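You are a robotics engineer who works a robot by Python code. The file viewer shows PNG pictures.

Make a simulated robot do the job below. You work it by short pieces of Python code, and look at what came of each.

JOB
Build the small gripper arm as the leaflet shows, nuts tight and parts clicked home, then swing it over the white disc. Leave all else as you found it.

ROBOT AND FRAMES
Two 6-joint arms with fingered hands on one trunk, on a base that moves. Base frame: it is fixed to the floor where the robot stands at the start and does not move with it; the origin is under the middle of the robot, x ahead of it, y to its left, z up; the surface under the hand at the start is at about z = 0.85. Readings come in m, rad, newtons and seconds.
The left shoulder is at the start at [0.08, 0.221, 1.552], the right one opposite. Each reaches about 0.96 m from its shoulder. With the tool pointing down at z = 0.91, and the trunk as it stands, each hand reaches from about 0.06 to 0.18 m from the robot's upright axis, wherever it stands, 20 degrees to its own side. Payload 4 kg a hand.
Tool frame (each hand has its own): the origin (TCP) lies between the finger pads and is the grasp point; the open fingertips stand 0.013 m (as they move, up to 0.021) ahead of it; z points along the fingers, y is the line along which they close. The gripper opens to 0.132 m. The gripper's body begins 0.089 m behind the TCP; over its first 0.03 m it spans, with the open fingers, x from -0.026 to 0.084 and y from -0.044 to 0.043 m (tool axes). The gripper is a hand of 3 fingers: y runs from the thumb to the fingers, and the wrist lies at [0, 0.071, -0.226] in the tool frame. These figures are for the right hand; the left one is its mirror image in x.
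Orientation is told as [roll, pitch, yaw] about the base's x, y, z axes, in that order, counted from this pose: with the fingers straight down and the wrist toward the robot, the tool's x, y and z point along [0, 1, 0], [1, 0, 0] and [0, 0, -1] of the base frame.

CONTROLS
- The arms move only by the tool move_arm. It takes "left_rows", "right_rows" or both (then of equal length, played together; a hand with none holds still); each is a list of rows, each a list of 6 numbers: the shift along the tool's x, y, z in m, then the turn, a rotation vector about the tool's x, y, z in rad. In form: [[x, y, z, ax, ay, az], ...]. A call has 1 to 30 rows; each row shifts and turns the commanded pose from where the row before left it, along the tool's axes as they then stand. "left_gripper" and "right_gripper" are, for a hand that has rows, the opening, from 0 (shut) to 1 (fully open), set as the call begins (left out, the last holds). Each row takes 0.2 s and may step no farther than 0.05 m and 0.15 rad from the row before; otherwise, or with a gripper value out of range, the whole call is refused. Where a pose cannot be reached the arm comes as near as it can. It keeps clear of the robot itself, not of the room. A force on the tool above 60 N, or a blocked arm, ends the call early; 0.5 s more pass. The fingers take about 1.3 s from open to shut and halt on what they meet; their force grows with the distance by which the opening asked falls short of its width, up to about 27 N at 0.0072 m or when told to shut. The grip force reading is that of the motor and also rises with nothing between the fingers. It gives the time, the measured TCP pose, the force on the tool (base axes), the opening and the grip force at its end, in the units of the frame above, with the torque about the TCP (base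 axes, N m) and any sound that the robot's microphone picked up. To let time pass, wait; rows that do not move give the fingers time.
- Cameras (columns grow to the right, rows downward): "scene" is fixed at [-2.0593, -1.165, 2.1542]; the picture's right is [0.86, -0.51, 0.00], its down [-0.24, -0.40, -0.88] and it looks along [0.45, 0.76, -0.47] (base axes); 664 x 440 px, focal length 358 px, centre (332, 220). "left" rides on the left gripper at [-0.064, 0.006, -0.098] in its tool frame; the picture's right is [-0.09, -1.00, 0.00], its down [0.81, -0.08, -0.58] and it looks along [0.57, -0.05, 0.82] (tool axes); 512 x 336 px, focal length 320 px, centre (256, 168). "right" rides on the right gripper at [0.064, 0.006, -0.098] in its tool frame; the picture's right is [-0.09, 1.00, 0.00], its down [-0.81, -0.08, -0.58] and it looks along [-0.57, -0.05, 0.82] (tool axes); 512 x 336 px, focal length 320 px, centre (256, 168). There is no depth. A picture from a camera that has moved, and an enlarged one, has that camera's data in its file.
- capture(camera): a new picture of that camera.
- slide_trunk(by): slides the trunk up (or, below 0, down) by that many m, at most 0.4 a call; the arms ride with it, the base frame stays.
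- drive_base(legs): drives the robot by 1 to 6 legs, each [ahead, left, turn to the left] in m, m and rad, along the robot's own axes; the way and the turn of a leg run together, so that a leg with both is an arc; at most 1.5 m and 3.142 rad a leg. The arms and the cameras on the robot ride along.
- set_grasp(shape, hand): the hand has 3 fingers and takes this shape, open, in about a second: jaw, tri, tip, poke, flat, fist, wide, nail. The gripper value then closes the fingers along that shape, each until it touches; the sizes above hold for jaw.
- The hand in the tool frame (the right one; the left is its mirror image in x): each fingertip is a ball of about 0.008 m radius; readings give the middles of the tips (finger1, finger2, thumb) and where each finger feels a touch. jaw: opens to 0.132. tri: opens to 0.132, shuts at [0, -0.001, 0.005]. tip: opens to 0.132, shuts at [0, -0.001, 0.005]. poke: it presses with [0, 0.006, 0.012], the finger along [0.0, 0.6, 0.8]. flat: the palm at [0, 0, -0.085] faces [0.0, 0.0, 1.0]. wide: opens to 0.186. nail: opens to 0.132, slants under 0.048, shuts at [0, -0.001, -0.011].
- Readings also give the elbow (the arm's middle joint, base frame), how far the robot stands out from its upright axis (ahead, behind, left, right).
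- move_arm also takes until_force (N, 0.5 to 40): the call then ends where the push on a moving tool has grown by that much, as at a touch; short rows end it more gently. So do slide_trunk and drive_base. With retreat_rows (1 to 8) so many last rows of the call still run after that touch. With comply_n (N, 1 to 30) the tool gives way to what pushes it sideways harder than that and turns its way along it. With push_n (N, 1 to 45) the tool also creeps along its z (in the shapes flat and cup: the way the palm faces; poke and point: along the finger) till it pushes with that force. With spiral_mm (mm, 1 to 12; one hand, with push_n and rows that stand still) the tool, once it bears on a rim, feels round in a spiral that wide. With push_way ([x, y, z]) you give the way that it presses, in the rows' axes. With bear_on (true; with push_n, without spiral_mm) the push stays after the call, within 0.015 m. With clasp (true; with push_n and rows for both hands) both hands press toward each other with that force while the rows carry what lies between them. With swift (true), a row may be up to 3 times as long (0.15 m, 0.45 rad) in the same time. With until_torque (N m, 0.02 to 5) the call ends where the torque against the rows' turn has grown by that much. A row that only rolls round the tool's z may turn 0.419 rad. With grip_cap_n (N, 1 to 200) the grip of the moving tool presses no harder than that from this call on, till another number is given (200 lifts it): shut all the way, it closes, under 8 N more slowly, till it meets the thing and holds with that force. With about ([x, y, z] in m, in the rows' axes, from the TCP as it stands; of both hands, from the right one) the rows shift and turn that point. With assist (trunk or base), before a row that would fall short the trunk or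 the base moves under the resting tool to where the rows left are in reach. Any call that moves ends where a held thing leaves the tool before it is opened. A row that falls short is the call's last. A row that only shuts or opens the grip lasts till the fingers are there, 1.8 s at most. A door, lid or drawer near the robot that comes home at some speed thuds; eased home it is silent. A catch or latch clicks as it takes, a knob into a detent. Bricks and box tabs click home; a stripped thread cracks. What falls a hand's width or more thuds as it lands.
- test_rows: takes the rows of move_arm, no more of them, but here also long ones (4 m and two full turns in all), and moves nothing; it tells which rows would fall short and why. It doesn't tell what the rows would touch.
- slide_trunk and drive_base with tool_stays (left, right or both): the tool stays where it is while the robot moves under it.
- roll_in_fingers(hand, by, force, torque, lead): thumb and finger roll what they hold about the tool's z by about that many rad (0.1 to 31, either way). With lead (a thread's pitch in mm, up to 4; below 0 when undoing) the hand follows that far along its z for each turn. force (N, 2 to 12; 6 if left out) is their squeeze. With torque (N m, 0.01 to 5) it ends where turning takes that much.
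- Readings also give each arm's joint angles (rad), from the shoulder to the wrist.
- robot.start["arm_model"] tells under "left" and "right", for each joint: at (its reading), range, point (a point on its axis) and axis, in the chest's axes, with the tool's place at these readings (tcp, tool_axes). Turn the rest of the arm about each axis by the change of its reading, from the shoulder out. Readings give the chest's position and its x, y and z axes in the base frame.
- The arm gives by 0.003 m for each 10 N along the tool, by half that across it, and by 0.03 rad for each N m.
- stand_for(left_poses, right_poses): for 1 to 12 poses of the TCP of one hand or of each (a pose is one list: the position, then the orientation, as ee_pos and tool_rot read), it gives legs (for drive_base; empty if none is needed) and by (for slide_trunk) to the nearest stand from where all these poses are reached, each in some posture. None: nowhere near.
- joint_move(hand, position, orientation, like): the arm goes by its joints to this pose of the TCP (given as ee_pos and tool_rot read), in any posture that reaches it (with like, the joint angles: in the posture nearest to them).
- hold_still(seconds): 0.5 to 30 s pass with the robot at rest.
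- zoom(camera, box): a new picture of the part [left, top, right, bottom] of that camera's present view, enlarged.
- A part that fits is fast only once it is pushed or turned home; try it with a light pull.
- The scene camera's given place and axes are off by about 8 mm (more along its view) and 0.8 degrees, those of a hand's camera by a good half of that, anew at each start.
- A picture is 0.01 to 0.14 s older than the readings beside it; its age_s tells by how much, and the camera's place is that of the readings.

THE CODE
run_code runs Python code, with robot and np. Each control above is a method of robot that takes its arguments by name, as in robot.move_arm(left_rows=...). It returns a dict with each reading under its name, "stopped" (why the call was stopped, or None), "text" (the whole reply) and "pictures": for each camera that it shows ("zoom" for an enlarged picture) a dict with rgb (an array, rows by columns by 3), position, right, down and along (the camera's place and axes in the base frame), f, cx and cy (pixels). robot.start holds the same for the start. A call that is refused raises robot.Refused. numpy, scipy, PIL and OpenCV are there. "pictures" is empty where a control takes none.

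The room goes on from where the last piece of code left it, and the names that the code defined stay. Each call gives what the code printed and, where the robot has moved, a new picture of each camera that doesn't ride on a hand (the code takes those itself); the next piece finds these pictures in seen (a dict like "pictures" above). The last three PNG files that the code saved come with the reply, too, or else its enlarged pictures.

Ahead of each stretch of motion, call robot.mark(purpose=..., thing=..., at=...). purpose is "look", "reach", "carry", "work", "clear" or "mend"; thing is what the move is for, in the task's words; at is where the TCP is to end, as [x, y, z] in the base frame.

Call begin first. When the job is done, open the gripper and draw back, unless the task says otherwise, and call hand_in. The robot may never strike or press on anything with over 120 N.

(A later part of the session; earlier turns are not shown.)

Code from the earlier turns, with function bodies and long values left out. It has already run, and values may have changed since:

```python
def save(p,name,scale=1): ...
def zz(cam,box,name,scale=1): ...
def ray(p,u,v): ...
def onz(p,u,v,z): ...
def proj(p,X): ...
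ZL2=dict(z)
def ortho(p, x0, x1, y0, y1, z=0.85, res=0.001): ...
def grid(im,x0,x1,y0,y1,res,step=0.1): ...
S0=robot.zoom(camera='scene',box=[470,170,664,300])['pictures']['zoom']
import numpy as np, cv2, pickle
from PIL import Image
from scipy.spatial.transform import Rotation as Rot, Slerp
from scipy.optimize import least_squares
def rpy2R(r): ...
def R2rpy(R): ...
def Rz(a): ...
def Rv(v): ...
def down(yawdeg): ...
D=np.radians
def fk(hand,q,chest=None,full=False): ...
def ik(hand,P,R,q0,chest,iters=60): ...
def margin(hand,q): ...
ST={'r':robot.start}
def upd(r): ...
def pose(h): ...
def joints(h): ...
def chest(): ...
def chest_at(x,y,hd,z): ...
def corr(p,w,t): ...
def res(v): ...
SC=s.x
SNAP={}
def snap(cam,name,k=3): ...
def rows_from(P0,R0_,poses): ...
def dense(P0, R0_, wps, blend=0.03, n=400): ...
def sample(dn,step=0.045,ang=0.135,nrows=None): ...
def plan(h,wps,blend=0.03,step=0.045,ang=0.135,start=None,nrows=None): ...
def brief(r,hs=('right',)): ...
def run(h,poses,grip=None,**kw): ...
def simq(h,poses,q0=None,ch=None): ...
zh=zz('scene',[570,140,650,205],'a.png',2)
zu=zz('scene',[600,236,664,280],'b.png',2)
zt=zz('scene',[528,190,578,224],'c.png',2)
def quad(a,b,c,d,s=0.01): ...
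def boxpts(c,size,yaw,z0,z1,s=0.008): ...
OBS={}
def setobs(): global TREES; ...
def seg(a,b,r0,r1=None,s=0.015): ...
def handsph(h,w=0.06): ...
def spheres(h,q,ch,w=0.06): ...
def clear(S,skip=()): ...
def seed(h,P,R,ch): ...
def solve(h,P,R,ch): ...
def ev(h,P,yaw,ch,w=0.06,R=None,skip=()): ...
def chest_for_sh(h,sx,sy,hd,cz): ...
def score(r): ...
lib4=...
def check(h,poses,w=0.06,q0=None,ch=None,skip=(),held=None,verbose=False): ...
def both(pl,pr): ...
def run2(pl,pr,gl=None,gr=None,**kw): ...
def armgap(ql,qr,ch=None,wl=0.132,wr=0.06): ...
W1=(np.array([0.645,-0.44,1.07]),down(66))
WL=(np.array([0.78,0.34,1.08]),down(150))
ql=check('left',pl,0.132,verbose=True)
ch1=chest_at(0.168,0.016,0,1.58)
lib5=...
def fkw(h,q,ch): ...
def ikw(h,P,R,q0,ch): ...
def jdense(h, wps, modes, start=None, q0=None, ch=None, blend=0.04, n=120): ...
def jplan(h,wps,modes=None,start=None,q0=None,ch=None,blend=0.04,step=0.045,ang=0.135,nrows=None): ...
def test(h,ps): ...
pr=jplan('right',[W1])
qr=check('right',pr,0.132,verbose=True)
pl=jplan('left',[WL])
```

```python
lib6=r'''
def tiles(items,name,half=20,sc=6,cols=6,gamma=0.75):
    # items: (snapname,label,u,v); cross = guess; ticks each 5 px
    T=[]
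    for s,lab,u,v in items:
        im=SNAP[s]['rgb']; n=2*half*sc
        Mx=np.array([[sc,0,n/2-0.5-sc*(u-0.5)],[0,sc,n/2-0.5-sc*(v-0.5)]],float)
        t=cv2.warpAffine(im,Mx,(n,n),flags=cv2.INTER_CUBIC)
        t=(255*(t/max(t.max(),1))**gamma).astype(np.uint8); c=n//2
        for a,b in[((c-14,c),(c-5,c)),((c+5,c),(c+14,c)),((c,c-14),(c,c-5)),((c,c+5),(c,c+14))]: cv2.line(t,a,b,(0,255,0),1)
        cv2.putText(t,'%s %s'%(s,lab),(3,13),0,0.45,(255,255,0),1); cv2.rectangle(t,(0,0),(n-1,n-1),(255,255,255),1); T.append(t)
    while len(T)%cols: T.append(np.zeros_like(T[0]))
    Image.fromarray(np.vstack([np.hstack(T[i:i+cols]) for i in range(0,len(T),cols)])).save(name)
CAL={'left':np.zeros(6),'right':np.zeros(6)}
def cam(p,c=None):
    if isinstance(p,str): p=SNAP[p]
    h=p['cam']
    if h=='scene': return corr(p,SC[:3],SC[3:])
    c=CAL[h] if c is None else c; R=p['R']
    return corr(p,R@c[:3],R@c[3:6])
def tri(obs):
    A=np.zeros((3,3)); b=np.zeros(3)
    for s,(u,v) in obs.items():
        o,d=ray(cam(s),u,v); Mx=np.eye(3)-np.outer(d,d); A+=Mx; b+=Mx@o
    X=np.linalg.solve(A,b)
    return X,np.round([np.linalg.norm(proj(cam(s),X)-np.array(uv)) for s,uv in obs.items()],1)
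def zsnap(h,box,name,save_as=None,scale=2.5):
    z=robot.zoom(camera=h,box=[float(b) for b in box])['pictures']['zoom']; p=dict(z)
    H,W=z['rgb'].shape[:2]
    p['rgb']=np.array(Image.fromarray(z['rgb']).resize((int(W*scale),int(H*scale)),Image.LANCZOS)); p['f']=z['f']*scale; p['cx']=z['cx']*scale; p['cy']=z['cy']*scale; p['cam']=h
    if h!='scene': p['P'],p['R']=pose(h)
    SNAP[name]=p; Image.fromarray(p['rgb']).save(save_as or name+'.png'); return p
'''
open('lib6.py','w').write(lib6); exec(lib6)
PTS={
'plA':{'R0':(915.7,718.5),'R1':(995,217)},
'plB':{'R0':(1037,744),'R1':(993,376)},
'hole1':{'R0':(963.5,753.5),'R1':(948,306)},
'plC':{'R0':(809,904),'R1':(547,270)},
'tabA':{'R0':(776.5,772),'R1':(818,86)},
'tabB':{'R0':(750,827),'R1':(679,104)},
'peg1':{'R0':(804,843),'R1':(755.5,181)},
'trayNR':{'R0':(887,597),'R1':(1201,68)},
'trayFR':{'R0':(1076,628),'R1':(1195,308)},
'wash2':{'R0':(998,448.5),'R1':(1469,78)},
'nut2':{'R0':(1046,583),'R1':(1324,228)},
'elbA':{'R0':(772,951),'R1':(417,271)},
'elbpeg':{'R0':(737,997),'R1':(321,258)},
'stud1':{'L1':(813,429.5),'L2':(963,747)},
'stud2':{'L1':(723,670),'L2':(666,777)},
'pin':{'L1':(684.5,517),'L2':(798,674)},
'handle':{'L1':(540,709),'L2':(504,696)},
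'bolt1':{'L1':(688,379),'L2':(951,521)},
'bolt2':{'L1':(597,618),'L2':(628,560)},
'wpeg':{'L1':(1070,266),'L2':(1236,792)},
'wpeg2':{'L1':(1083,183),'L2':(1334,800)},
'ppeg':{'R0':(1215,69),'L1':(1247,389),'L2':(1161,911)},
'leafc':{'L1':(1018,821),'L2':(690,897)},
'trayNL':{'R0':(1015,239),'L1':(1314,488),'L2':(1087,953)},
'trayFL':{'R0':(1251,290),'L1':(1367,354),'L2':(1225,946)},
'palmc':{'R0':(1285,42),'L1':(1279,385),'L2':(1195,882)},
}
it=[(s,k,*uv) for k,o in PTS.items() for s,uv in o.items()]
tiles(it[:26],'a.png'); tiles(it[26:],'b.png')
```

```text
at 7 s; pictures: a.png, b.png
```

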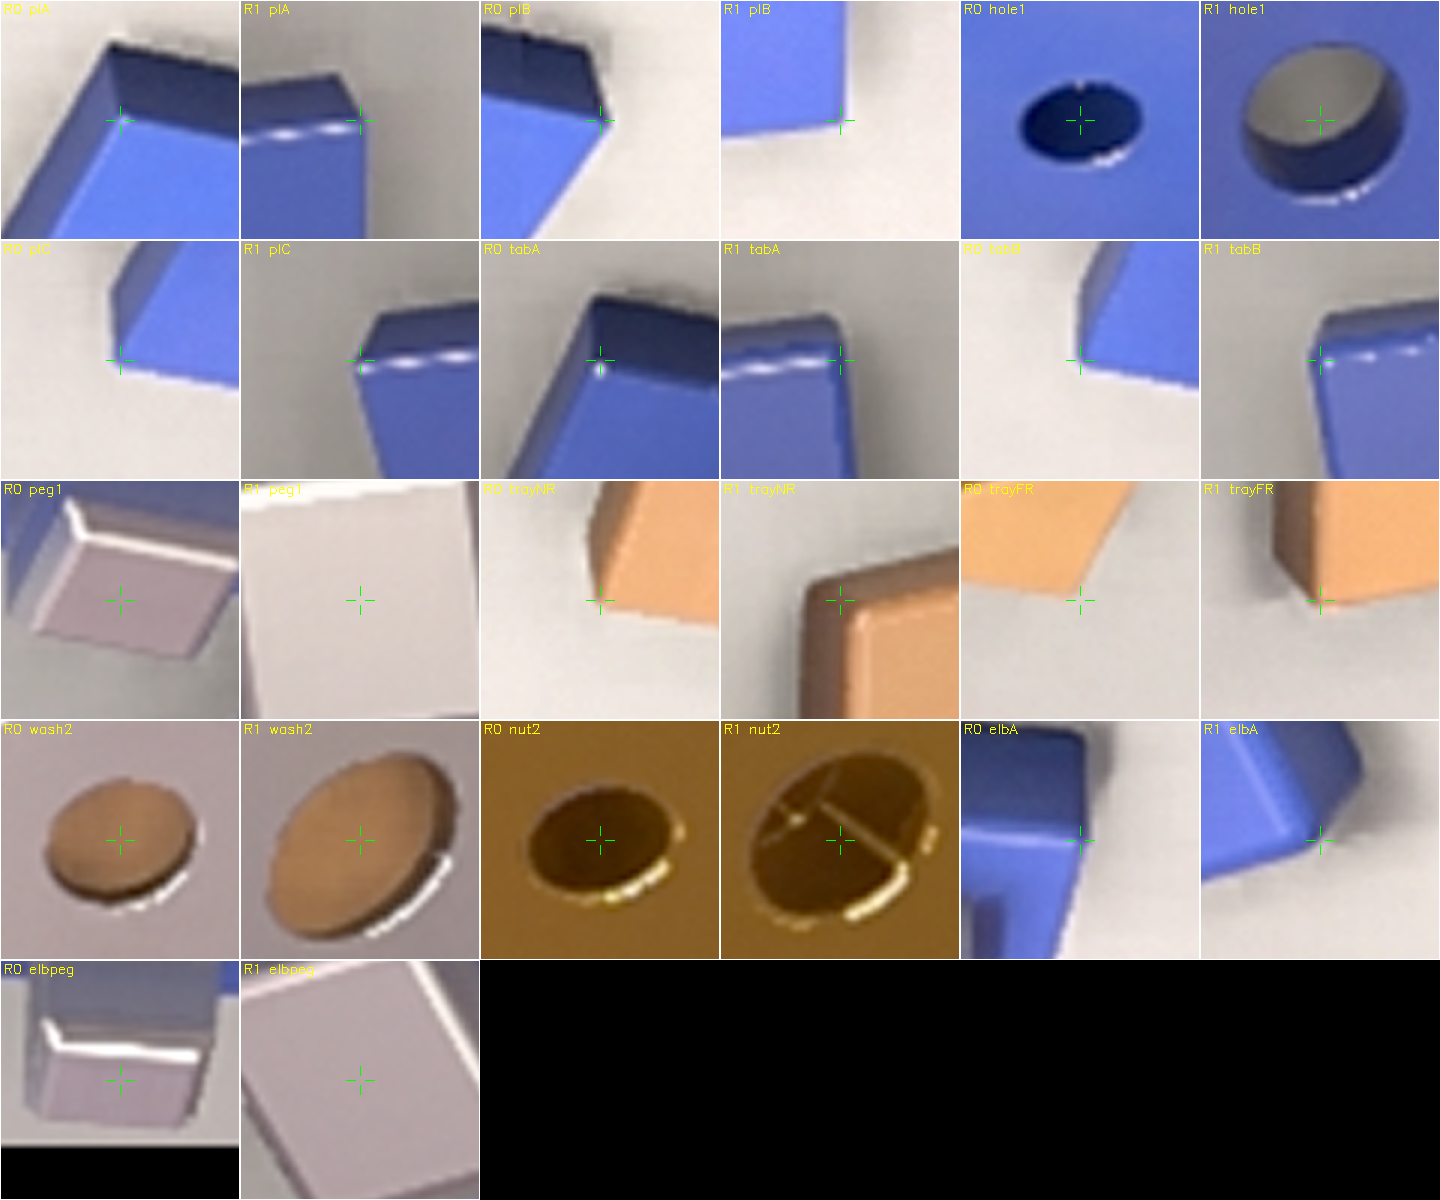

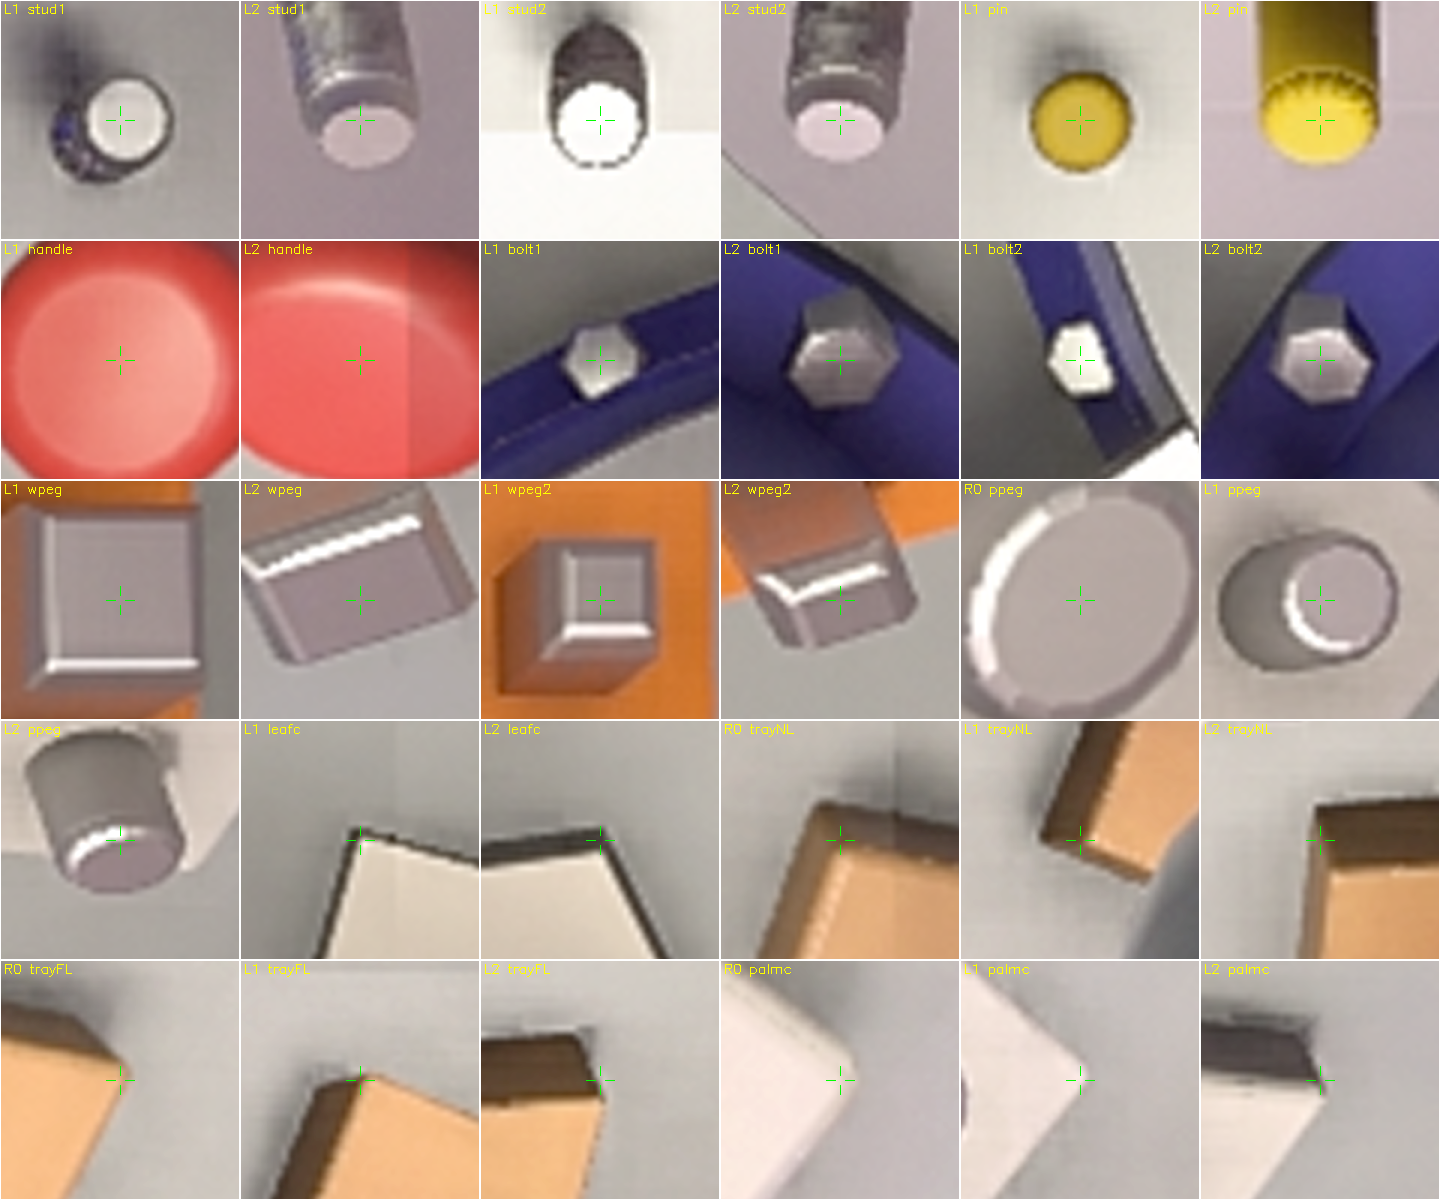

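```python
cor=[(0.2,0),(0.5,1),(1.8,0.5),(1,1),(0.2,0.5),(0.8,0.3),(-0.5,1),(-0.3,1.6),(-0.2,1.3),(-0.3,-0.3),(0,1),(-0.3,0.3),(2.7,-0.3),(0.5,1),(-0.3,1.5),(2,2),(-1.2,-0.5),(-0.3,1),(0.5,0.6),(0.6,1.1),(0.4,0.5),(0.3,-0.3),(1,0.3),(-2.3,0.4),(0,1.2),(1.3,0.3),
(1,-0.2),(1.2,2.7),(-0.2,0.7),(-0.3,1.8),(0.2,0.3),(0,1.7),(-0.5,1.8),(-1.5,3.3),(0,0),(-0.3,1.4),(0.8,0),(0.8,1.2),(0.6,-1.6),(0,-1.3),(1.4,-1.2),(1.1,1.4),(1,0),(3.5,-0.3),(0.3,3.7),(0.2,-0.5),(0.2,1.7),(-0.7,0),(0.7,2.1),(1.3,5.2),(1.8,-1.3),(1.2,-1.3),(0.8,3.2),(3,-1.3),(1.8,-0.8),(1.3,2.5)]
assert len(cor)==len(it)
for (s,k,u,v),c in zip(it,cor): PTS[k][s]=(u+c[0],v+c[1])
lib7=r'''
SAMEZ=[]; KNOWNZ={}; DPOSE={}
def ba(verbose=True,sp=0.0003,sr=0.0008):
    keys=[k for k in PTS if len(PTS[k])>1]
    grp=lambda s:(SNAP[s]['cam'],tuple(SNAP[s]['P']))
    gs=sorted({grp(s) for k in keys for s in PTS[k]})
    X0=np.array([tri(PTS[k])[0] for k in keys])
    def un(v): return {'left':v[:6],'right':v[6:12]},v[12:12+6*len(gs)].reshape(-1,6),v[12+6*len(gs):].reshape(-1,3)
    sn=sorted({s for k in keys for s in PTS[k]})
    idx={s:[i for i,k in enumerate(keys) if s in PTS[k]] for s in sn}
    uv={s:np.array([PTS[keys[i]][s] for i in idx[s]]) for s in sn}
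    def rs(v,det=False):
        c,dp,X=un(v); out=[]; dd={}
        for s in sn:
            p=cam(s,c[SNAP[s]['cam']]); d=dp[gs.index(grp(s))]; p=corr(p,d[:3],d[3:])
            r=(proj(p,X[idx[s]])-uv[s])*(960/p['f'])**0.5; out.append(r.ravel()/0.7); dd[s]=r
        if det: return dd
        for h in c: out+= [c[h][:3]/0.008,c[h][3:]/0.004]
        out+=[dp[:,:3].ravel()/sr,dp[:,3:].ravel()/sp]
        for g in SAMEZ:
            z=np.array([X[keys.index(k)][2] for k in g if k in keys]); out.append((z-z.mean())/0.0003)
        for k,(z,sg) in KNOWNZ.items(): out.append([(X[keys.index(k)][2]-z)/sg])
        return np.concatenate(out)
    v0=np.r_[CAL['left'],CAL['right'],np.zeros(6*len(gs)),X0.ravel()]
    s=least_squares(rs,v0,loss='soft_l1',f_scale=1.5,x_scale=0.001)
    c,dp,X=un(s.x); CAL.update({h:c[h].copy() for h in c})
    cov=np.linalg.inv(s.jac.T@s.jac); sd=np.sqrt(np.diag(cov))
    print('left ',np.round(c['left']*1000,2),'+-',np.round(sd[:6]*1000,1)); print('right',np.round(c['right']*1000,2),'+-',np.round(sd[6:12]*1000,1))
    dd=rs(s.x,True); print('rms px',{k:round(float(np.sqrt((r**2).mean())),2) for k,r in dd.items()})
    global XP; XP=dict(zip(keys,X))
    if verbose:
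        print('pose corr',np.round(dp*1000,2))
        for k in keys: print('%8s'%k,XP[k],[round(float(np.linalg.norm(dd[s][idx[s].index(keys.index(k))])),1) for s in PTS[k]])
'''
open('lib7.py','w').write(lib7); exec(lib7)
SAMEZ[:]=[['plA','plB','plC','hole1'],['tabA','tabB'],['trayNR','trayFR','trayNL','trayFL'],['stud1','stud2'],['bolt1','bolt2']]
ba()
```

```text
left  [-7.04 -4.1  -8.43  3.06  4.56  1.46] +- [2.2 3.  3.4 2.4 2.  3. ]
right [ 2.11 -6.5  -0.95  3.47  0.7   0.28] +- [3.7 2.6 3.5 1.6 1.6 2.8]
rms px {'L1': 10.61, 'L2': 0.31, 'R0': 0.25, 'R1': 0.16}
pose corr [[ 0.27  0.09 -0.08 -0.02  0.1   0.12]
 [ 0.05 -0.16  0.29  0.03 -0.1  -0.11]
 [-0.04  0.22  0.26 -0.03  0.01 -0.09]
 [-0.24 -0.1  -0.25  0.01 -0.01  0.09]]
     plA [ 0.7164 -0.3978  0.8575] [0.4, 0.3]
     plB [ 0.7715 -0.42    0.8575] [0.3, 0.3]
   hole1 [ 0.7379 -0.4235  0.8575] [0.1, 0.1]
     plC [ 0.6592 -0.5381  0.8574] [0.4, 0.1]
    tabA [ 0.6517 -0.43    0.8572] [0.2, 0.1]
    tabB [ 0.6354 -0.4699  0.8572] [0.5, 0.3]
    peg1 [ 0.6632 -0.458   0.8754] [0.4, 0.2]
  trayNR [ 0.7047 -0.3264  0.8576] [0.5, 0.3]
  trayFR [ 0.7809 -0.349   0.8575] [0.1, 0.1]
   wash2 [ 0.7454 -0.2579  0.8603] [0.0, 0.0]
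    nut2 [ 0.7628 -0.3097  0.8743] [0.3, 0.2]
    elbA [ 0.6367 -0.5759  0.8603] [0.5, 0.3]
  elbpeg [ 0.6161 -0.5884  0.8788] [0.3, 0.1]
   stud1 [0.7495 0.0995 0.9213] [0.4, 0.4]
   stud2 [0.6341 0.1316 0.9213] [0.1, 0.1]
     pin [0.7031 0.1557 0.9133] [0.1, 0.0]
  handle [0.6131 0.2108 0.9386] [0.3, 0.3]
   bolt1 [0.7739 0.162  0.8617] [0.2, 0.2]
   bolt2 [0.6454 0.1977 0.8616] [0.2, 0.2]
    wpeg [ 0.849  -0.0283  0.88  ] [0.1, 0.1]
   wpeg2 [ 0.8846 -0.0243  0.9003] [0.1, 0.1]
    ppeg [ 0.7963 -0.1359  0.8683] [0.3, 1.0, 0.4]
   leafc [ 0.5537 -0.0366  0.8543] [0.3, 0.3]
  trayNL [ 0.7471 -0.1826  0.8576] [0.4, 0.5, 0.2]
  trayFL [ 0.8239 -0.2059  0.8575] [0.3, 1.0, 0.4]
   palmc [ 0.8188 -0.1329  0.8582] [0.5, 54.1, 1.3]
at 7 s; pictures: none, as the robot has not moved
```

```python
del PTS['palmc']['L1']; ba(False)
c0,c1=cam('R0'),cam('R1')
h1=XP['hole1']; h2=onz(c1,610.5,344.5,h1[2]); SHC=(h1+h2)/2; print('holes',h1,h2,np.linalg.norm(h1-h2),SHC,np.degrees(np.arctan2(*(h1-h2)[1::-1])))
e_l=(h1-h2)/np.linalg.norm(h1-h2); e_f=np.array([e_l[1],-e_l[0],0])
def loc(X): return np.array([(X-SHC)@e_f,(X-SHC)@e_l,X[2]-0.8495])
for k in ['plA','plB','plC','tabA','tabB','peg1']: print(k,loc(XP[k]))
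for n,o in dict(pegcornerA={'R0':(921,986),'R1':(798,434)},pegcornerB={'R0':(956,991),'R1':(801,472)},blockA={'R0':(886,930),'R1':(830,344)},blockB={'R0':(998,946),'R1':(845,483)},blockC={'R0':(866,972),'R1':(711,358)}).items():
    X,r=tri(o); print(n,loc(X),r)
# drum face: silver disc centre seen in R0 lies on the plane over the part's centre line
o,d=ray(c0,942,868); t=((SHC-o)@e_f)/(d@e_f); print('drum face centre',loc(o+t*d))
for z in [0.890,0.893,0.896,0.899]:
    print(z,[onz(cam('L2'),u,v,z)[:2] for u,v in [(670,735),(956,704),(797,645)]])
print(XP['stud1'],XP['stud2'],XP['pin'])
```

```text
left  [-6.82 -3.19 -6.86  3.08  3.68  2.73] +- [2.2 3.  3.2 2.4 2.  3.2]
right [ 2.54 -5.97 -0.04  4.28  0.36 -0.86] +- [3.7 2.7 3.4 1.6 1.6 2.9]
rms px {'L1': 0.22, 'L2': 0.22, 'R0': 0.24, 'R1': 0.16}
holes [ 0.7373 -0.4237  0.8575] [ 0.6916 -0.5354  0.8575] 0.12068690089092629 [ 0.7145 -0.4796  0.8575] 67.75101712035298
plA [-0.0297  0.0761  0.008 ]
plB [0.0299 0.0764 0.008 ]
plC [-0.0297 -0.076   0.0078]
tabA [-0.0776  0.0216  0.0077]
tabB [-0.0776 -0.0216  0.0077]
peg1 [-0.0564 -0.      0.0259]
pegcornerA [-0.0072  0.0055  0.0898] [6.3 8.7]
pegcornerB [0.0079 0.0051 0.0887] [3.3 4.3]
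blockA [-0.0258  0.017   0.0744] [5.6 7.9]
blockB [0.0245 0.0177 0.0727] [2.8 3.4]
blockC [-0.0236 -0.0169  0.0738] [1.7 2.5]
drum face centre [-0.      0.0226  0.0422]
0.89 [array([0.6294, 0.1244]), array([0.7489, 0.092 ]), array([0.7011, 0.1506])]
0.893 [array([0.6312, 0.1273]), array([0.7494, 0.0953]), array([0.7022, 0.1532])]
0.896 [array([0.633 , 0.1302]), array([0.75  , 0.0985]), array([0.7033, 0.1558])]
0.899 [array([0.6349, 0.1331]), array([0.7506, 0.1017]), array([0.7044, 0.1584])]
[0.7497 0.0989 0.9204] [0.6344 0.1312 0.9203] [0.7034 0.1552 0.9123]
at 7 s; pictures: none, as the robot has not moved
```

```python
OBS['shoulder']=np.vstack([boxpts(SHC,(0.046,0.064),67.75,0.85,0.94),boxpts(SHC,(0.152,0.06),67.75,0.85,0.858)]); setobs()
w1=onz(cam('R0'),1040.5,378.5,0.868); n1=onz(cam('R0'),1156,404,0.8743); print(w1,n1)
for (sx,sy) in [(0.245,-0.205),(0.26,-0.2),(0.275,-0.2)]:
    ch=chest_for_sh('right',sx,sy,0,1.583); print('---',sx,sy)
    for k,P,ys in [('sh',(0.7145,-0.48,0.903),[67.75]),('place',(0.692,0.115,0.95),[164.4]),('placeHi',(0.692,0.115,1.0),[164.4]),('w1',(*w1[:2],0.87),[74,-106]),('n1',(*n1[:2],0.872),[74,-106]),('w2',(0.745,-0.258,0.866),[-150,-120,-60,-45,-30,-15,0,15,30,45,60,105,120,140]),('n2',(0.763,-0.31,0.872),[74,-106]),('s1',(0.75,0.099,0.915),[-106,-90,-75]),('s2',(0.634,0.131,0.915),[74,90,105]),('s2hi',(0.634,0.131,0.97),[74,90,105])]:
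        s=''
        for yw in ys:
            r=ev('right',P,yw,ch,0.04,skip=('shoulder',)); s+='  %d:'%yw+('--' if r is None else 'm%.2f c%.3f%s'%(r[0],r[1][0],r[1][1][:2]))
        print('%7s'%k,s)
```

```text
[ 0.7557 -0.2261  0.868 ] [ 0.7922 -0.2354  0.8743]
--- 0.245 -0.205
     sh   67:m0.67 c0.058le
  place   164:m0.85 c0.041le
placeHi   164:m0.73 c0.058le
     w1   74:m0.40 c0.067le  -106:m0.74 c0.021le
     n1   74:--  -106:m0.35 c0.039sm
     w2   -150:m0.90 c-0.017le  -120:m0.85 c0.002le  -60:--  -45:--  -30:--  -15:--  0:--  15:--  30:--  45:--  60:m0.15 c0.061sm  105:m0.83 c0.003le  120:m0.93 c-0.009le  140:m0.86 c-0.018le
     n2   74:m0.29 c0.049sm  -106:m0.50 c0.059le
     s1   -106:m0.74 c0.037le  -90:m0.59 c0.056le  -75:m0.30 c0.093le
     s2   74:m0.23 c0.021ha  90:m0.29 c0.021ha  105:m0.34 c0.023ha
   s2hi   74:--  90:m0.06 c0.041ha  105:m0.16 c0.042ha
--- 0.26 -0.2
     sh   67:m0.68 c0.050le
  place   164:m0.83 c0.037le
placeHi   164:m0.70 c0.054le
     w1   74:m0.55 c0.047le  -106:m0.74 c0.013le
     n1   74:--  -106:m0.55 c0.039sm
     w2   -150:m0.91 c-0.020le  -120:m0.84 c-0.004le  -60:m0.27 c0.059sm  -45:--  -30:--  -15:--  0:--  15:--  30:--  45:m0.18 c0.052sm  60:m0.49 c0.059le  105:m0.83 c-0.004le  120:m0.98 c-0.013le  140:m0.83 c-0.022le
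     n2   74:m0.54 c0.049sm  -106:m0.63 c0.047le
     s1   -106:m0.85 c0.028le  -90:m0.73 c0.042le  -75:m0.57 c0.065le
     s2   74:m0.18 c0.021ha  90:m0.22 c0.021ha  105:m0.30 c0.023ha
   s2hi   74:--  90:m0.03 c0.041ha  105:m0.13 c0.042ha
--- 0.275 -0.2
     sh   67:m0.66 c0.043le
  place   164:m0.80 c0.032le
placeHi   164:m0.68 c0.049le
     w1   74:m0.50 c0.036le  -106:m0.72 c0.007le
     n1   74:m0.33 c0.040sm  -106:m0.69 c0.039sm
     w2   -150:m0.91 c-0.023le  -120:m0.82 c-0.009le  -60:m0.38 c0.059sm  -45:m0.35 c0.053sm  -30:--  -15:--  0:--  15:--  30:m0.34 c0.045sm  45:m0.38 c0.052sm  60:m0.44 c0.045le  105:m0.81 c-0.009le  120:m0.97 c-0.017le  140:m0.82 c-0.025le
     n2   74:m0.61 c0.049sm  -106:m0.66 c0.037le
     s1   -106:m0.93 c0.021le  -90:m0.83 c0.034le  -75:m0.70 c0.053le
     s2   74:m0.13 c0.021ha  90:m0.18 c0.021ha  105:m0.26 c0.023ha
   s2hi   74:--  90:m0.00 c0.041ha  105:m0.10 c0.042ha
at 7 s; pictures: none, as the robot has not moved
```

```python
def reg(name,z,scale):
    p=dict(z); H,W=z['rgb'].shape[:2]
    p['rgb']=np.array(Image.fromarray(z['rgb']).resize((int(W*scale),int(H*scale)),Image.LANCZOS)); p['f']=z['f']*scale; p['cx']=z['cx']*scale; p['cy']=z['cy']*scale; p['cam']='scene'; SNAP[name]=p
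reg('Su',zu,2); reg('St',zt,2); reg('Sh',zh,2); reg('S0',S0,2); reg('SL',ZL2,2)
Pr0,Rr0=np.array(robot.start['right_ee_pos']),rpy2R(robot.start['right_tool_rot'])
Pl0,Rl0=np.array(robot.start['left_ee_pos']),rpy2R(robot.start['left_tool_rot'])
SCP=[('Su',XP['hole1'],(823,140)),('Su',XP['plA'],(702,124)),('Su',XP['plB'],(863,111)),('Su',XP['tabB'],(832,291)),('Su',XP['peg1'],(850,204)),('Su',XP['trayFR'],(634,9)),('Su',onz(c0,426,814,0.8535),(512,422)),
('St',XP['stud2'],(629,456)),('St',XP['pin'],(681,394)),('St',XP['handle'],(347,318)),
('Sh',Pr0+Rr0@np.array([0.0122,0.0739,0.005]),(545,828)),('Sh',Pr0+Rr0@np.array([-0.0115,0.0743,0.005]),(592,845)),('S0',Pl0+Rl0@np.array([0.0005,-0.0745,0.0037]),(528,145))]
def rsc(v): return np.r_[np.concatenate([(proj(corr(SNAP[s],v[:3],v[3:]),X)-np.array(uv))*2150/SNAP[s]['f'] for s,X,uv in SCP]),v[:3]/0.014,v[3:]/0.01]
s=least_squares(rsc,SC,loss='soft_l1'); SC=s.x; print(SC,np.round(rsc(SC)[:-6].reshape(-1,2),1).tolist())
cL=cam('SL')
A=onz(cL,790,857,0.851);Bq=onz(cL,110,473,0.851); e=(Bq-A)/np.linalg.norm(Bq-A); print(A,Bq,np.degrees(np.arctan2(e[1],e[0])))
rr=onz(c0,426,814,0.8535); e2=XP['leafc']-rr; e2[2]=0; e2/=np.linalg.norm(e2); print(rr,XP['leafc'],np.degrees(np.arctan2(e2[1],e2[0])))
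for base,q in [(rr,(1191,358)),(XP['leafc'],(431,33))]:
    o,d=ray(cL,*q); t=((base-o)@e2)/(d@e2); print('top',o+t*d)
```

```text
[ 0.0069  0.0147  0.004   0.0083 -0.0013  0.0006] [[-0.1, 0.2], [0.2, -0.1], [-1.0, -0.8], [0.5, 0.7], [1.4, 0.2], [-0.2, -0.0], [-0.1, -1.4], [-0.1, -1.5], [-0.3, -0.7], [0.0, -0.3], [-0.9, 1.9], [0.2, 1.5], [0.4, 0.8]]
[ 0.293  -0.4143  0.851 ] [0.3745 0.001  0.851 ] 78.89910514927848
[ 0.476  -0.4503  0.8535] [ 0.5538 -0.0367  0.8537] 79.34110826205358
top [ 0.439  -0.4433  1.114 ]
top [ 0.5164 -0.0297  1.1152]
at 7 s; pictures: none, as the robot has not moved
```

```python
LA,LB,LAt,LBt=np.array([0.293,-0.415,0.85]),np.array([0.374,0.001,0.85]),np.array([0.441,-0.444,1.115]),np.array([0.518,-0.030,1.116])
OBS['leaflet']=np.vstack([quad(LA,LB,LBt,LAt),quad(LA,LB,[0.554,-0.037,0.853],[0.476,-0.451,0.853])]+[quad(a,b,c,c) for a,b,c in [([0.36,-0.09,0.85],[0.525,-0.123,0.85],[0.45,-0.11,1.03]),([0.31,-0.335,0.85],[0.48,-0.37,0.85],[0.41,-0.35,1.03])]]); setobs()
print(ST['r']['trunk travel left (down, up)'],ST['r']['chest position'])
up=ST['r']['trunk travel left (down, up)'][1]-0.003
brief(robot.slide_trunk(by=up,tool_stays='both'),('left','right'))
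r=brief(robot.drive_base(legs=[[0.18,0.02,0]],tool_stays='both'),('left','right'))
print(r['robot x, y, heading'],r['chest position'],r['chest axes'],r['trunk travel left (down, up)'],r['right_joint angles'])
snap('right','R2')
for k in ['plA','plB','plC','hole1','trayNR','wash2','nut2']: print(k,proj(cam('R2'),XP[k]))
tiles([('R2',k,*proj(cam('R2'),XP[k])) for k in ['plA','plB','plC','hole1','trayNR','trayFR','wash2','nut2','tabA','tabB','elbA','peg1']],'a.png')
```

```text
[-0.805, 0.035] [0.0065, -0.0003, 1.5521]
 t=8.6 left pos [0.7811, 0.3395, 1.0793] rpy [  0.2  -0.1 149.8] F [-0.2, 0.0, 0.4] M [0.0, 0.04, 0.01] w 0.132 gf 0.0
 t=8.6 right pos [0.6436, -0.4446, 1.0731] rpy [-0.1  0.1 66. ] F [-0.1, -1.2, 0.3] M [0.0, -0.02, 0.02] w 0.1319 gf 0.2
 t=13.1 left pos [0.7856, 0.34, 1.0794] rpy [  0.1  -0.1 149.9] F [-1.0, -0.1, -0.2] M [0.03, 0.0, -0.02] w 0.132 gf 0.0
 t=13.1 right pos [0.6512, -0.4416, 1.0736] rpy [-0.1  0.1 66.1] F [0.9, 1.0, -0.1] M [0.02, 0.01, -0.02] w 0.1319 gf 0.0
[0.1886, 0.0184, -0.002] [0.1883, 0.0197, 1.5843] [[1.0, 0.0024, -0.0022], [-0.0024, 1.0, 0.0002], [0.0022, -0.0002, 1.0]] [-0.835, 0.005] [0.41, 0.195, 0.0, 1.714, -0.728, -1.829, -1.784]
plA [989.6873 205.8572]
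plB [988.1447 367.1698]
plC [537.6672 258.5923]
hole1 [942.7238 295.467 ]
trayNR [1199.2038   57.0324]
wash2 [1467.6767   67.1023]
nut2 [1320.7368  216.581 ]
at 13 s; pictures: scene, R2.png, a.png
```

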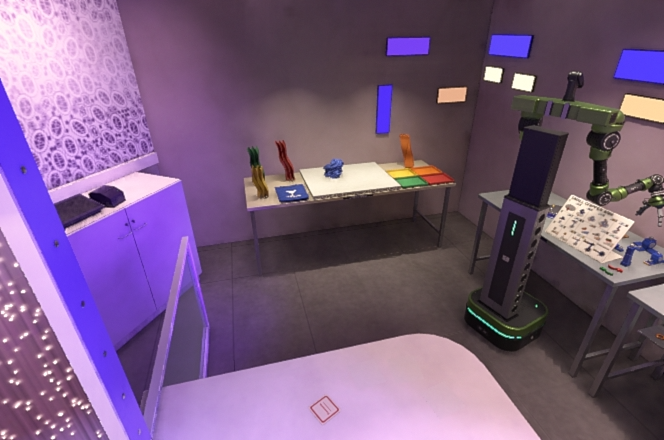

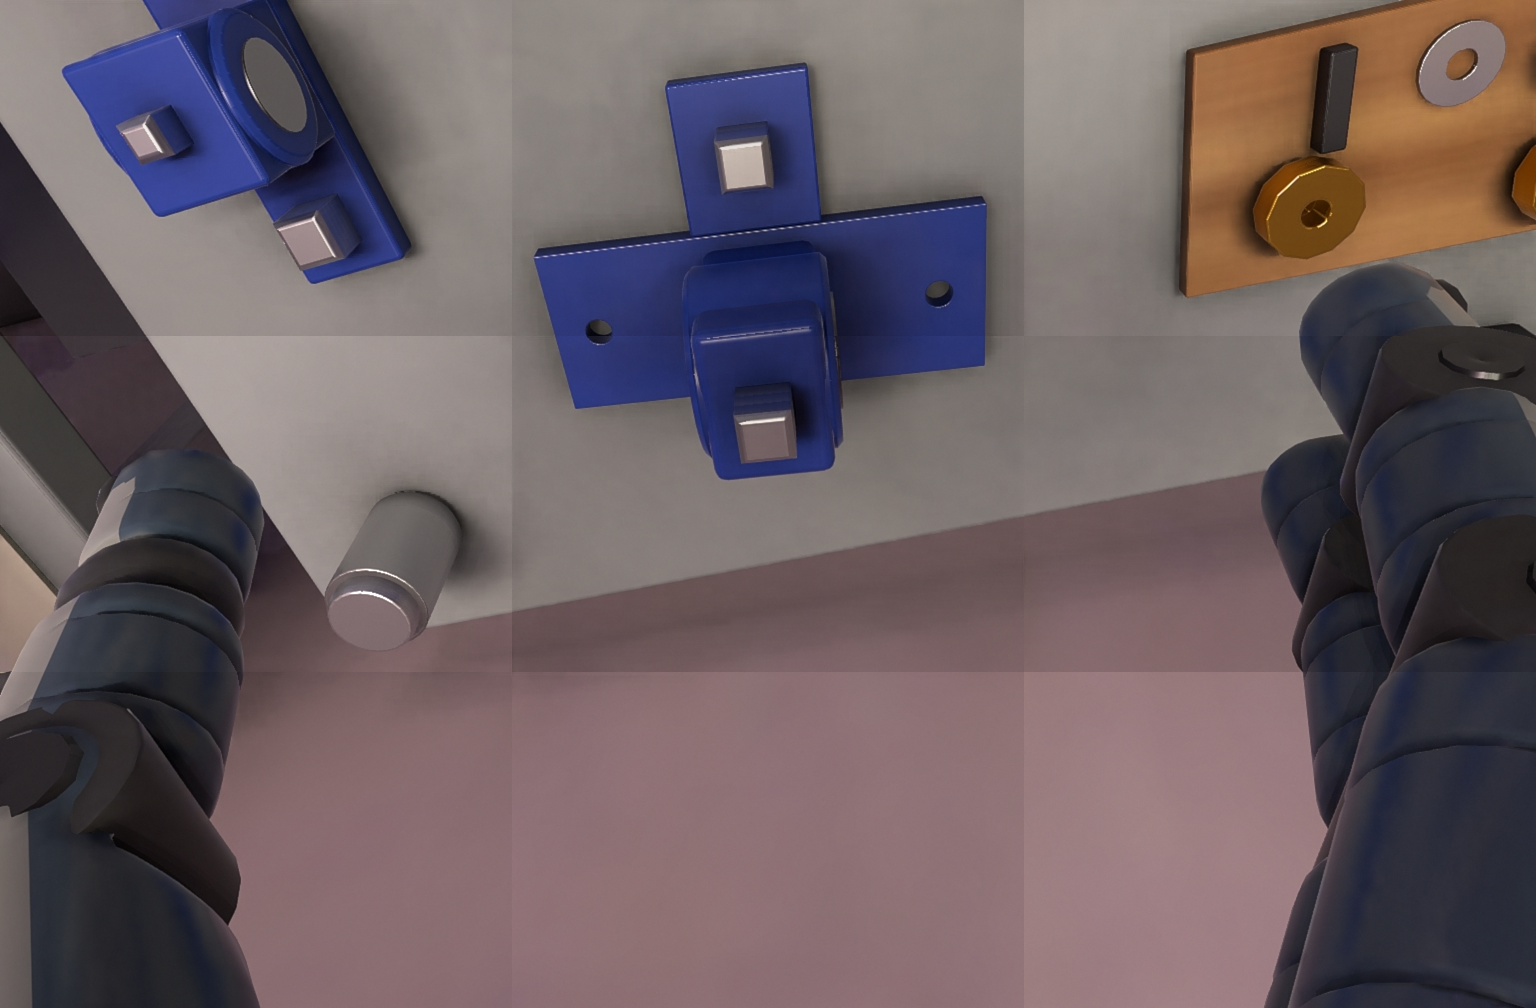

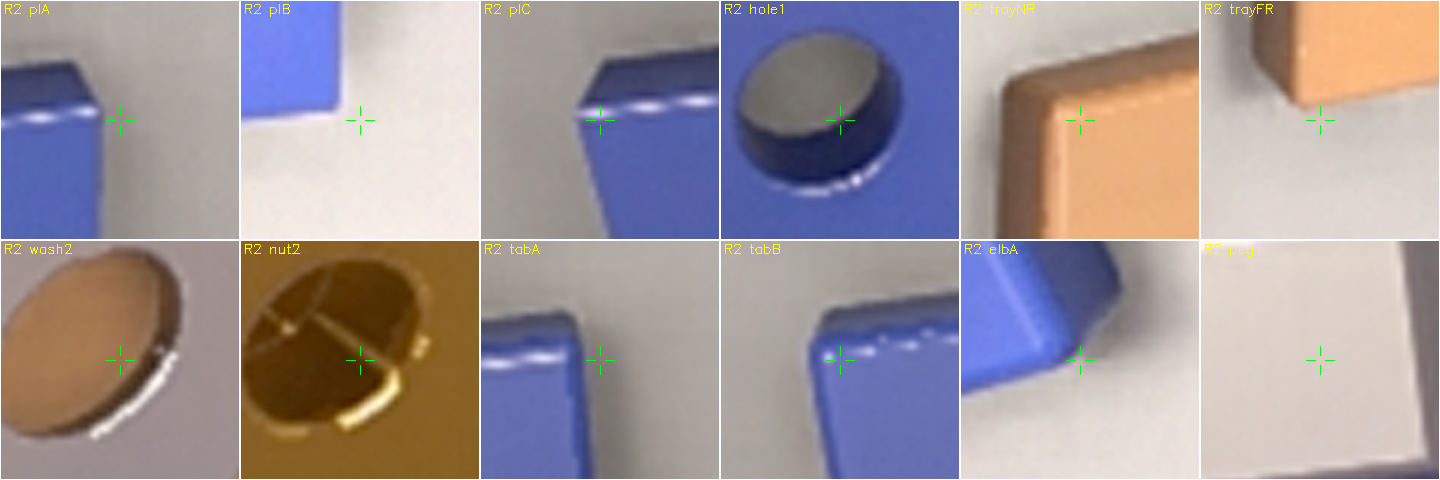

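```python
c2=cam('R2')
h1=onz(c2,939.2,294.4,0.8575); h2=onz(c2,599.3,332,0.8575); print(h1,h2,(h1+h2)/2)
G=((h1+h2)/2+SHC)/2; G[2]=0.904; Rg=down(67.75)
ps=jplan('right',[(G+[0,0,0.075],Rg),(G,Rg)],'cc',step=0.03)
check('right',ps,0.075,skip=('shoulder',)); test('right',ps)
robot.mark(purpose='reach',thing='shoulder (blue base part)',at=list(G))
run('right',ps,grip=0.56)
print(G); snap('right','R3')
```

```text
[ 0.7363 -0.4246  0.8575] [ 0.6907 -0.5359  0.8575] [ 0.7135 -0.4803  0.8575]
right: 8 rows, ikerr 0.0000, margin 0.21 @0, clear 0.049 leaflet @2, dq 0.13
  test: every row is in reach
  > right joints allow a turn about the tool's z of: [0.524, -1.222]
 t=15.3 right pos [0.7121, -0.4805, 0.9041] rpy [ 0.2  0.1 67.5] F [-0.2, 0.1, -0.4] M [-0.01, 0.0, 0.0] w 0.075 gf 0.1
[ 0.714  -0.4799  0.904 ]
at 15 s; pictures: scene, R3.png
```

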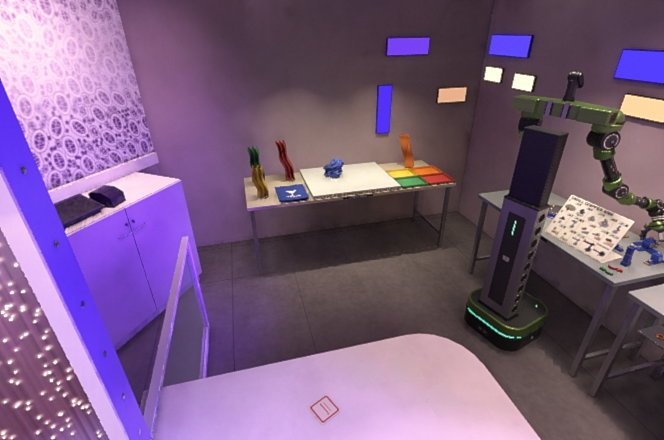

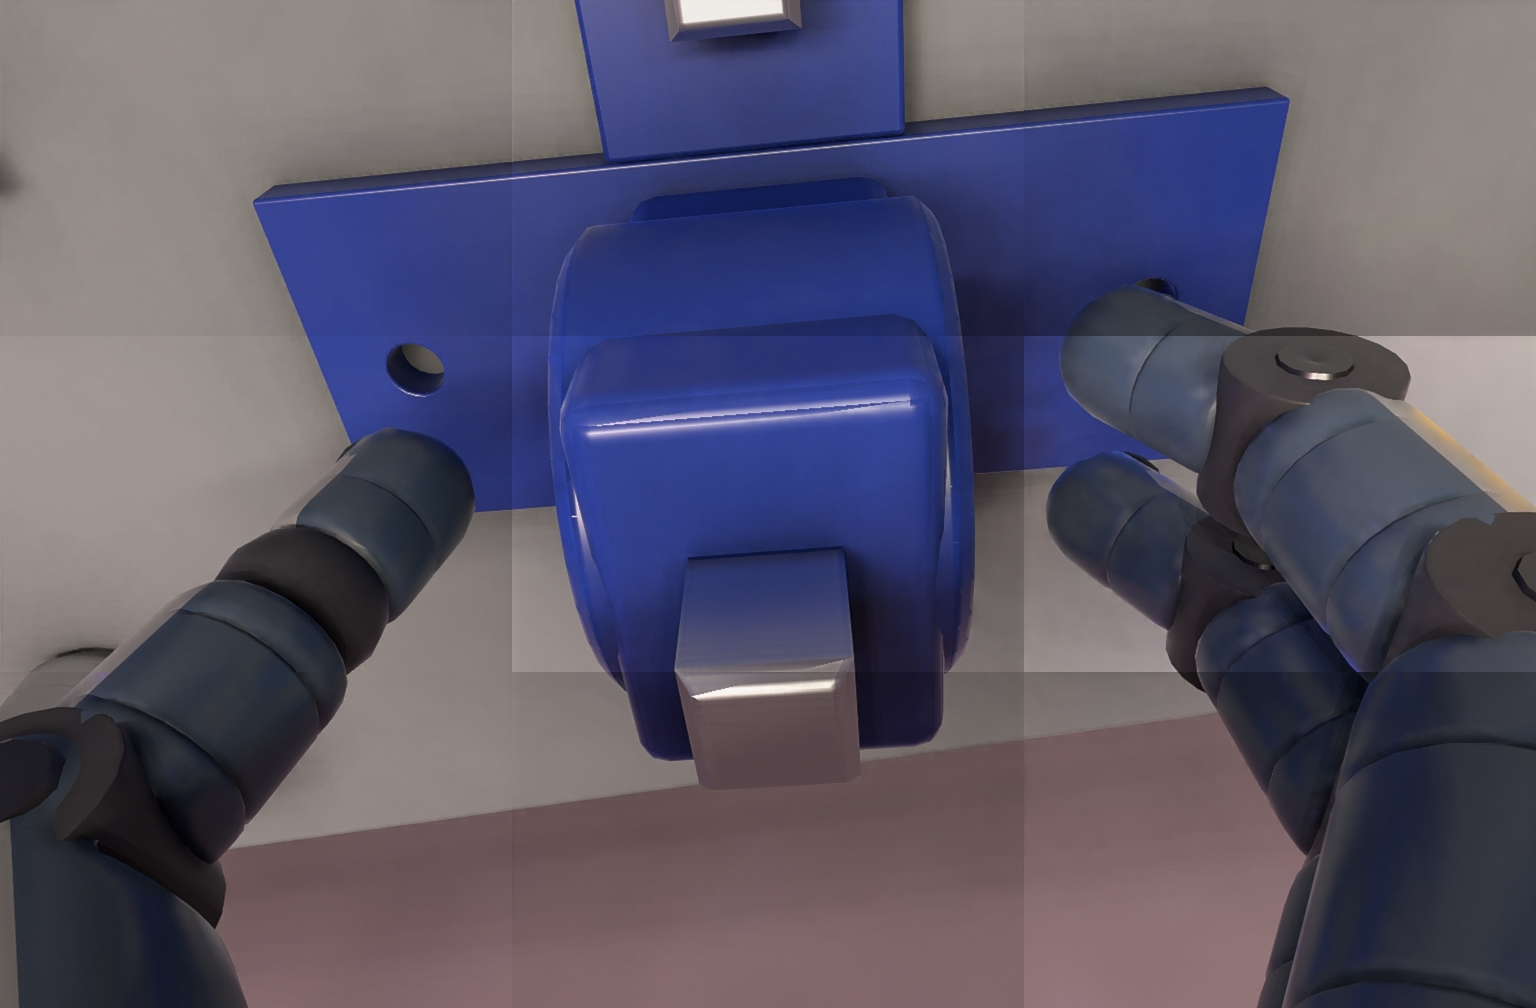

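```python
lib8=r'''
def overlay(s,name,pts=(),segs=(),tips=None,box=None,scale=1,gamma=0.8):
    p=cam(s); im=(255*(p['rgb']/255.)**gamma).astype(np.uint8); x0=y0=0
    if box: x0,y0,x1,y1=box; im=im[y0:y1,x0:x1]
    im=cv2.resize(im,None,fx=scale,fy=scale,interpolation=cv2.INTER_CUBIC)
    f=lambda X: tuple(int(round(v*16)) for v in ((proj(p,X)-[x0,y0])*scale-0.5))
    for X in pts:
        c=f(X); cv2.circle(im,c,3*16,(0,255,0),1,cv2.LINE_AA,4)
    for S in segs:
        for a,b in zip(S[:-1],S[1:]): cv2.line(im,f(a),f(b),(0,255,0),1,cv2.LINE_AA,4)
    if tips is not None:
        for t in tips:
            C=p['P']+p['R']@np.array(t); d=C-p['position']; L=np.linalg.norm(d); d/=L
            a=np.cross(d,[0.3,0.2,1]); a/=np.linalg.norm(a); b=np.cross(d,a)
            S=[C+0.008*(a*np.cos(t)+b*np.sin(t)) for t in np.linspace(0,2*np.pi,40)]
            for a_,b_ in zip(S[:-1],S[1:]): cv2.line(im,f(a_),f(b_),(255,255,0),1,cv2.LINE_AA,4)
    Image.fromarray(im).save(name)
def circ(C,r,n=40): return [np.array(C)+r*np.array([np.cos(t),np.sin(t),0]) for t in np.linspace(0,2*np.pi,n)]
def rect(C,a,b,yaw):
    e=Rz(D(yaw)); return [np.array(C)+e@np.array([i*a/2,j*b/2,0]) for i,j in[(1,1),(1,-1),(-1,-1),(-1,1),(1,1)]]
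'''
open('lib8.py','w').write(lib8); exec(lib8)
PTS['hole2']={'R1':(610.7,344.6),'R2':(599.3,332),'R3':(415.5,370)}
PTS['plA'].update(R2=(986.2,204.5),R3=(1288.5,100.5)); PTS['plC'].update(R2=(534.3,257.8),R3=(254.5,204)); PTS['plB']['R2']=(984.8,365.6); PTS['hole1']['R2']=(939.3,294.4)
PTS['wash2']['R2']=(1462.5,64.4); PTS['nut2']['R2']=(1316,213.4); PTS['trayNR']['R2']=(1194.4,53.8); PTS['tabA']['R2']=tuple(proj(c2,XP['tabA'])+[-3.8,-1.2])
SAMEZ[0].append('hole2')
ba(False,0.0006,0.002)
print(ST['r']['right_fingertips'])
overlay('R3','a.png',pts=[XP[k] for k in ['plA','plB','plC','hole1','hole2']],tips=ST['r']['right_fingertips'])
```

```text
left  [-6.82 -3.39 -4.59  1.68  2.5   2.45] +- [2.8 3.7 3.9 2.6 2.1 3.1]
right [ 3.22 -6.36  3.81  3.91  1.51 -0.27] +- [3.5 2.7 4.1 1.6 1.5 2.5]
rms px {'L1': 0.22, 'L2': 0.19, 'R0': 0.26, 'R1': 0.15, 'R2': 0.24, 'R3': 0.1}
[[0.012, 0.0449, 0.0046], [-0.0119, 0.0456, 0.0051], [-0.0004, -0.0461, 0.0035]]
at 15 s; pictures: a.png
```

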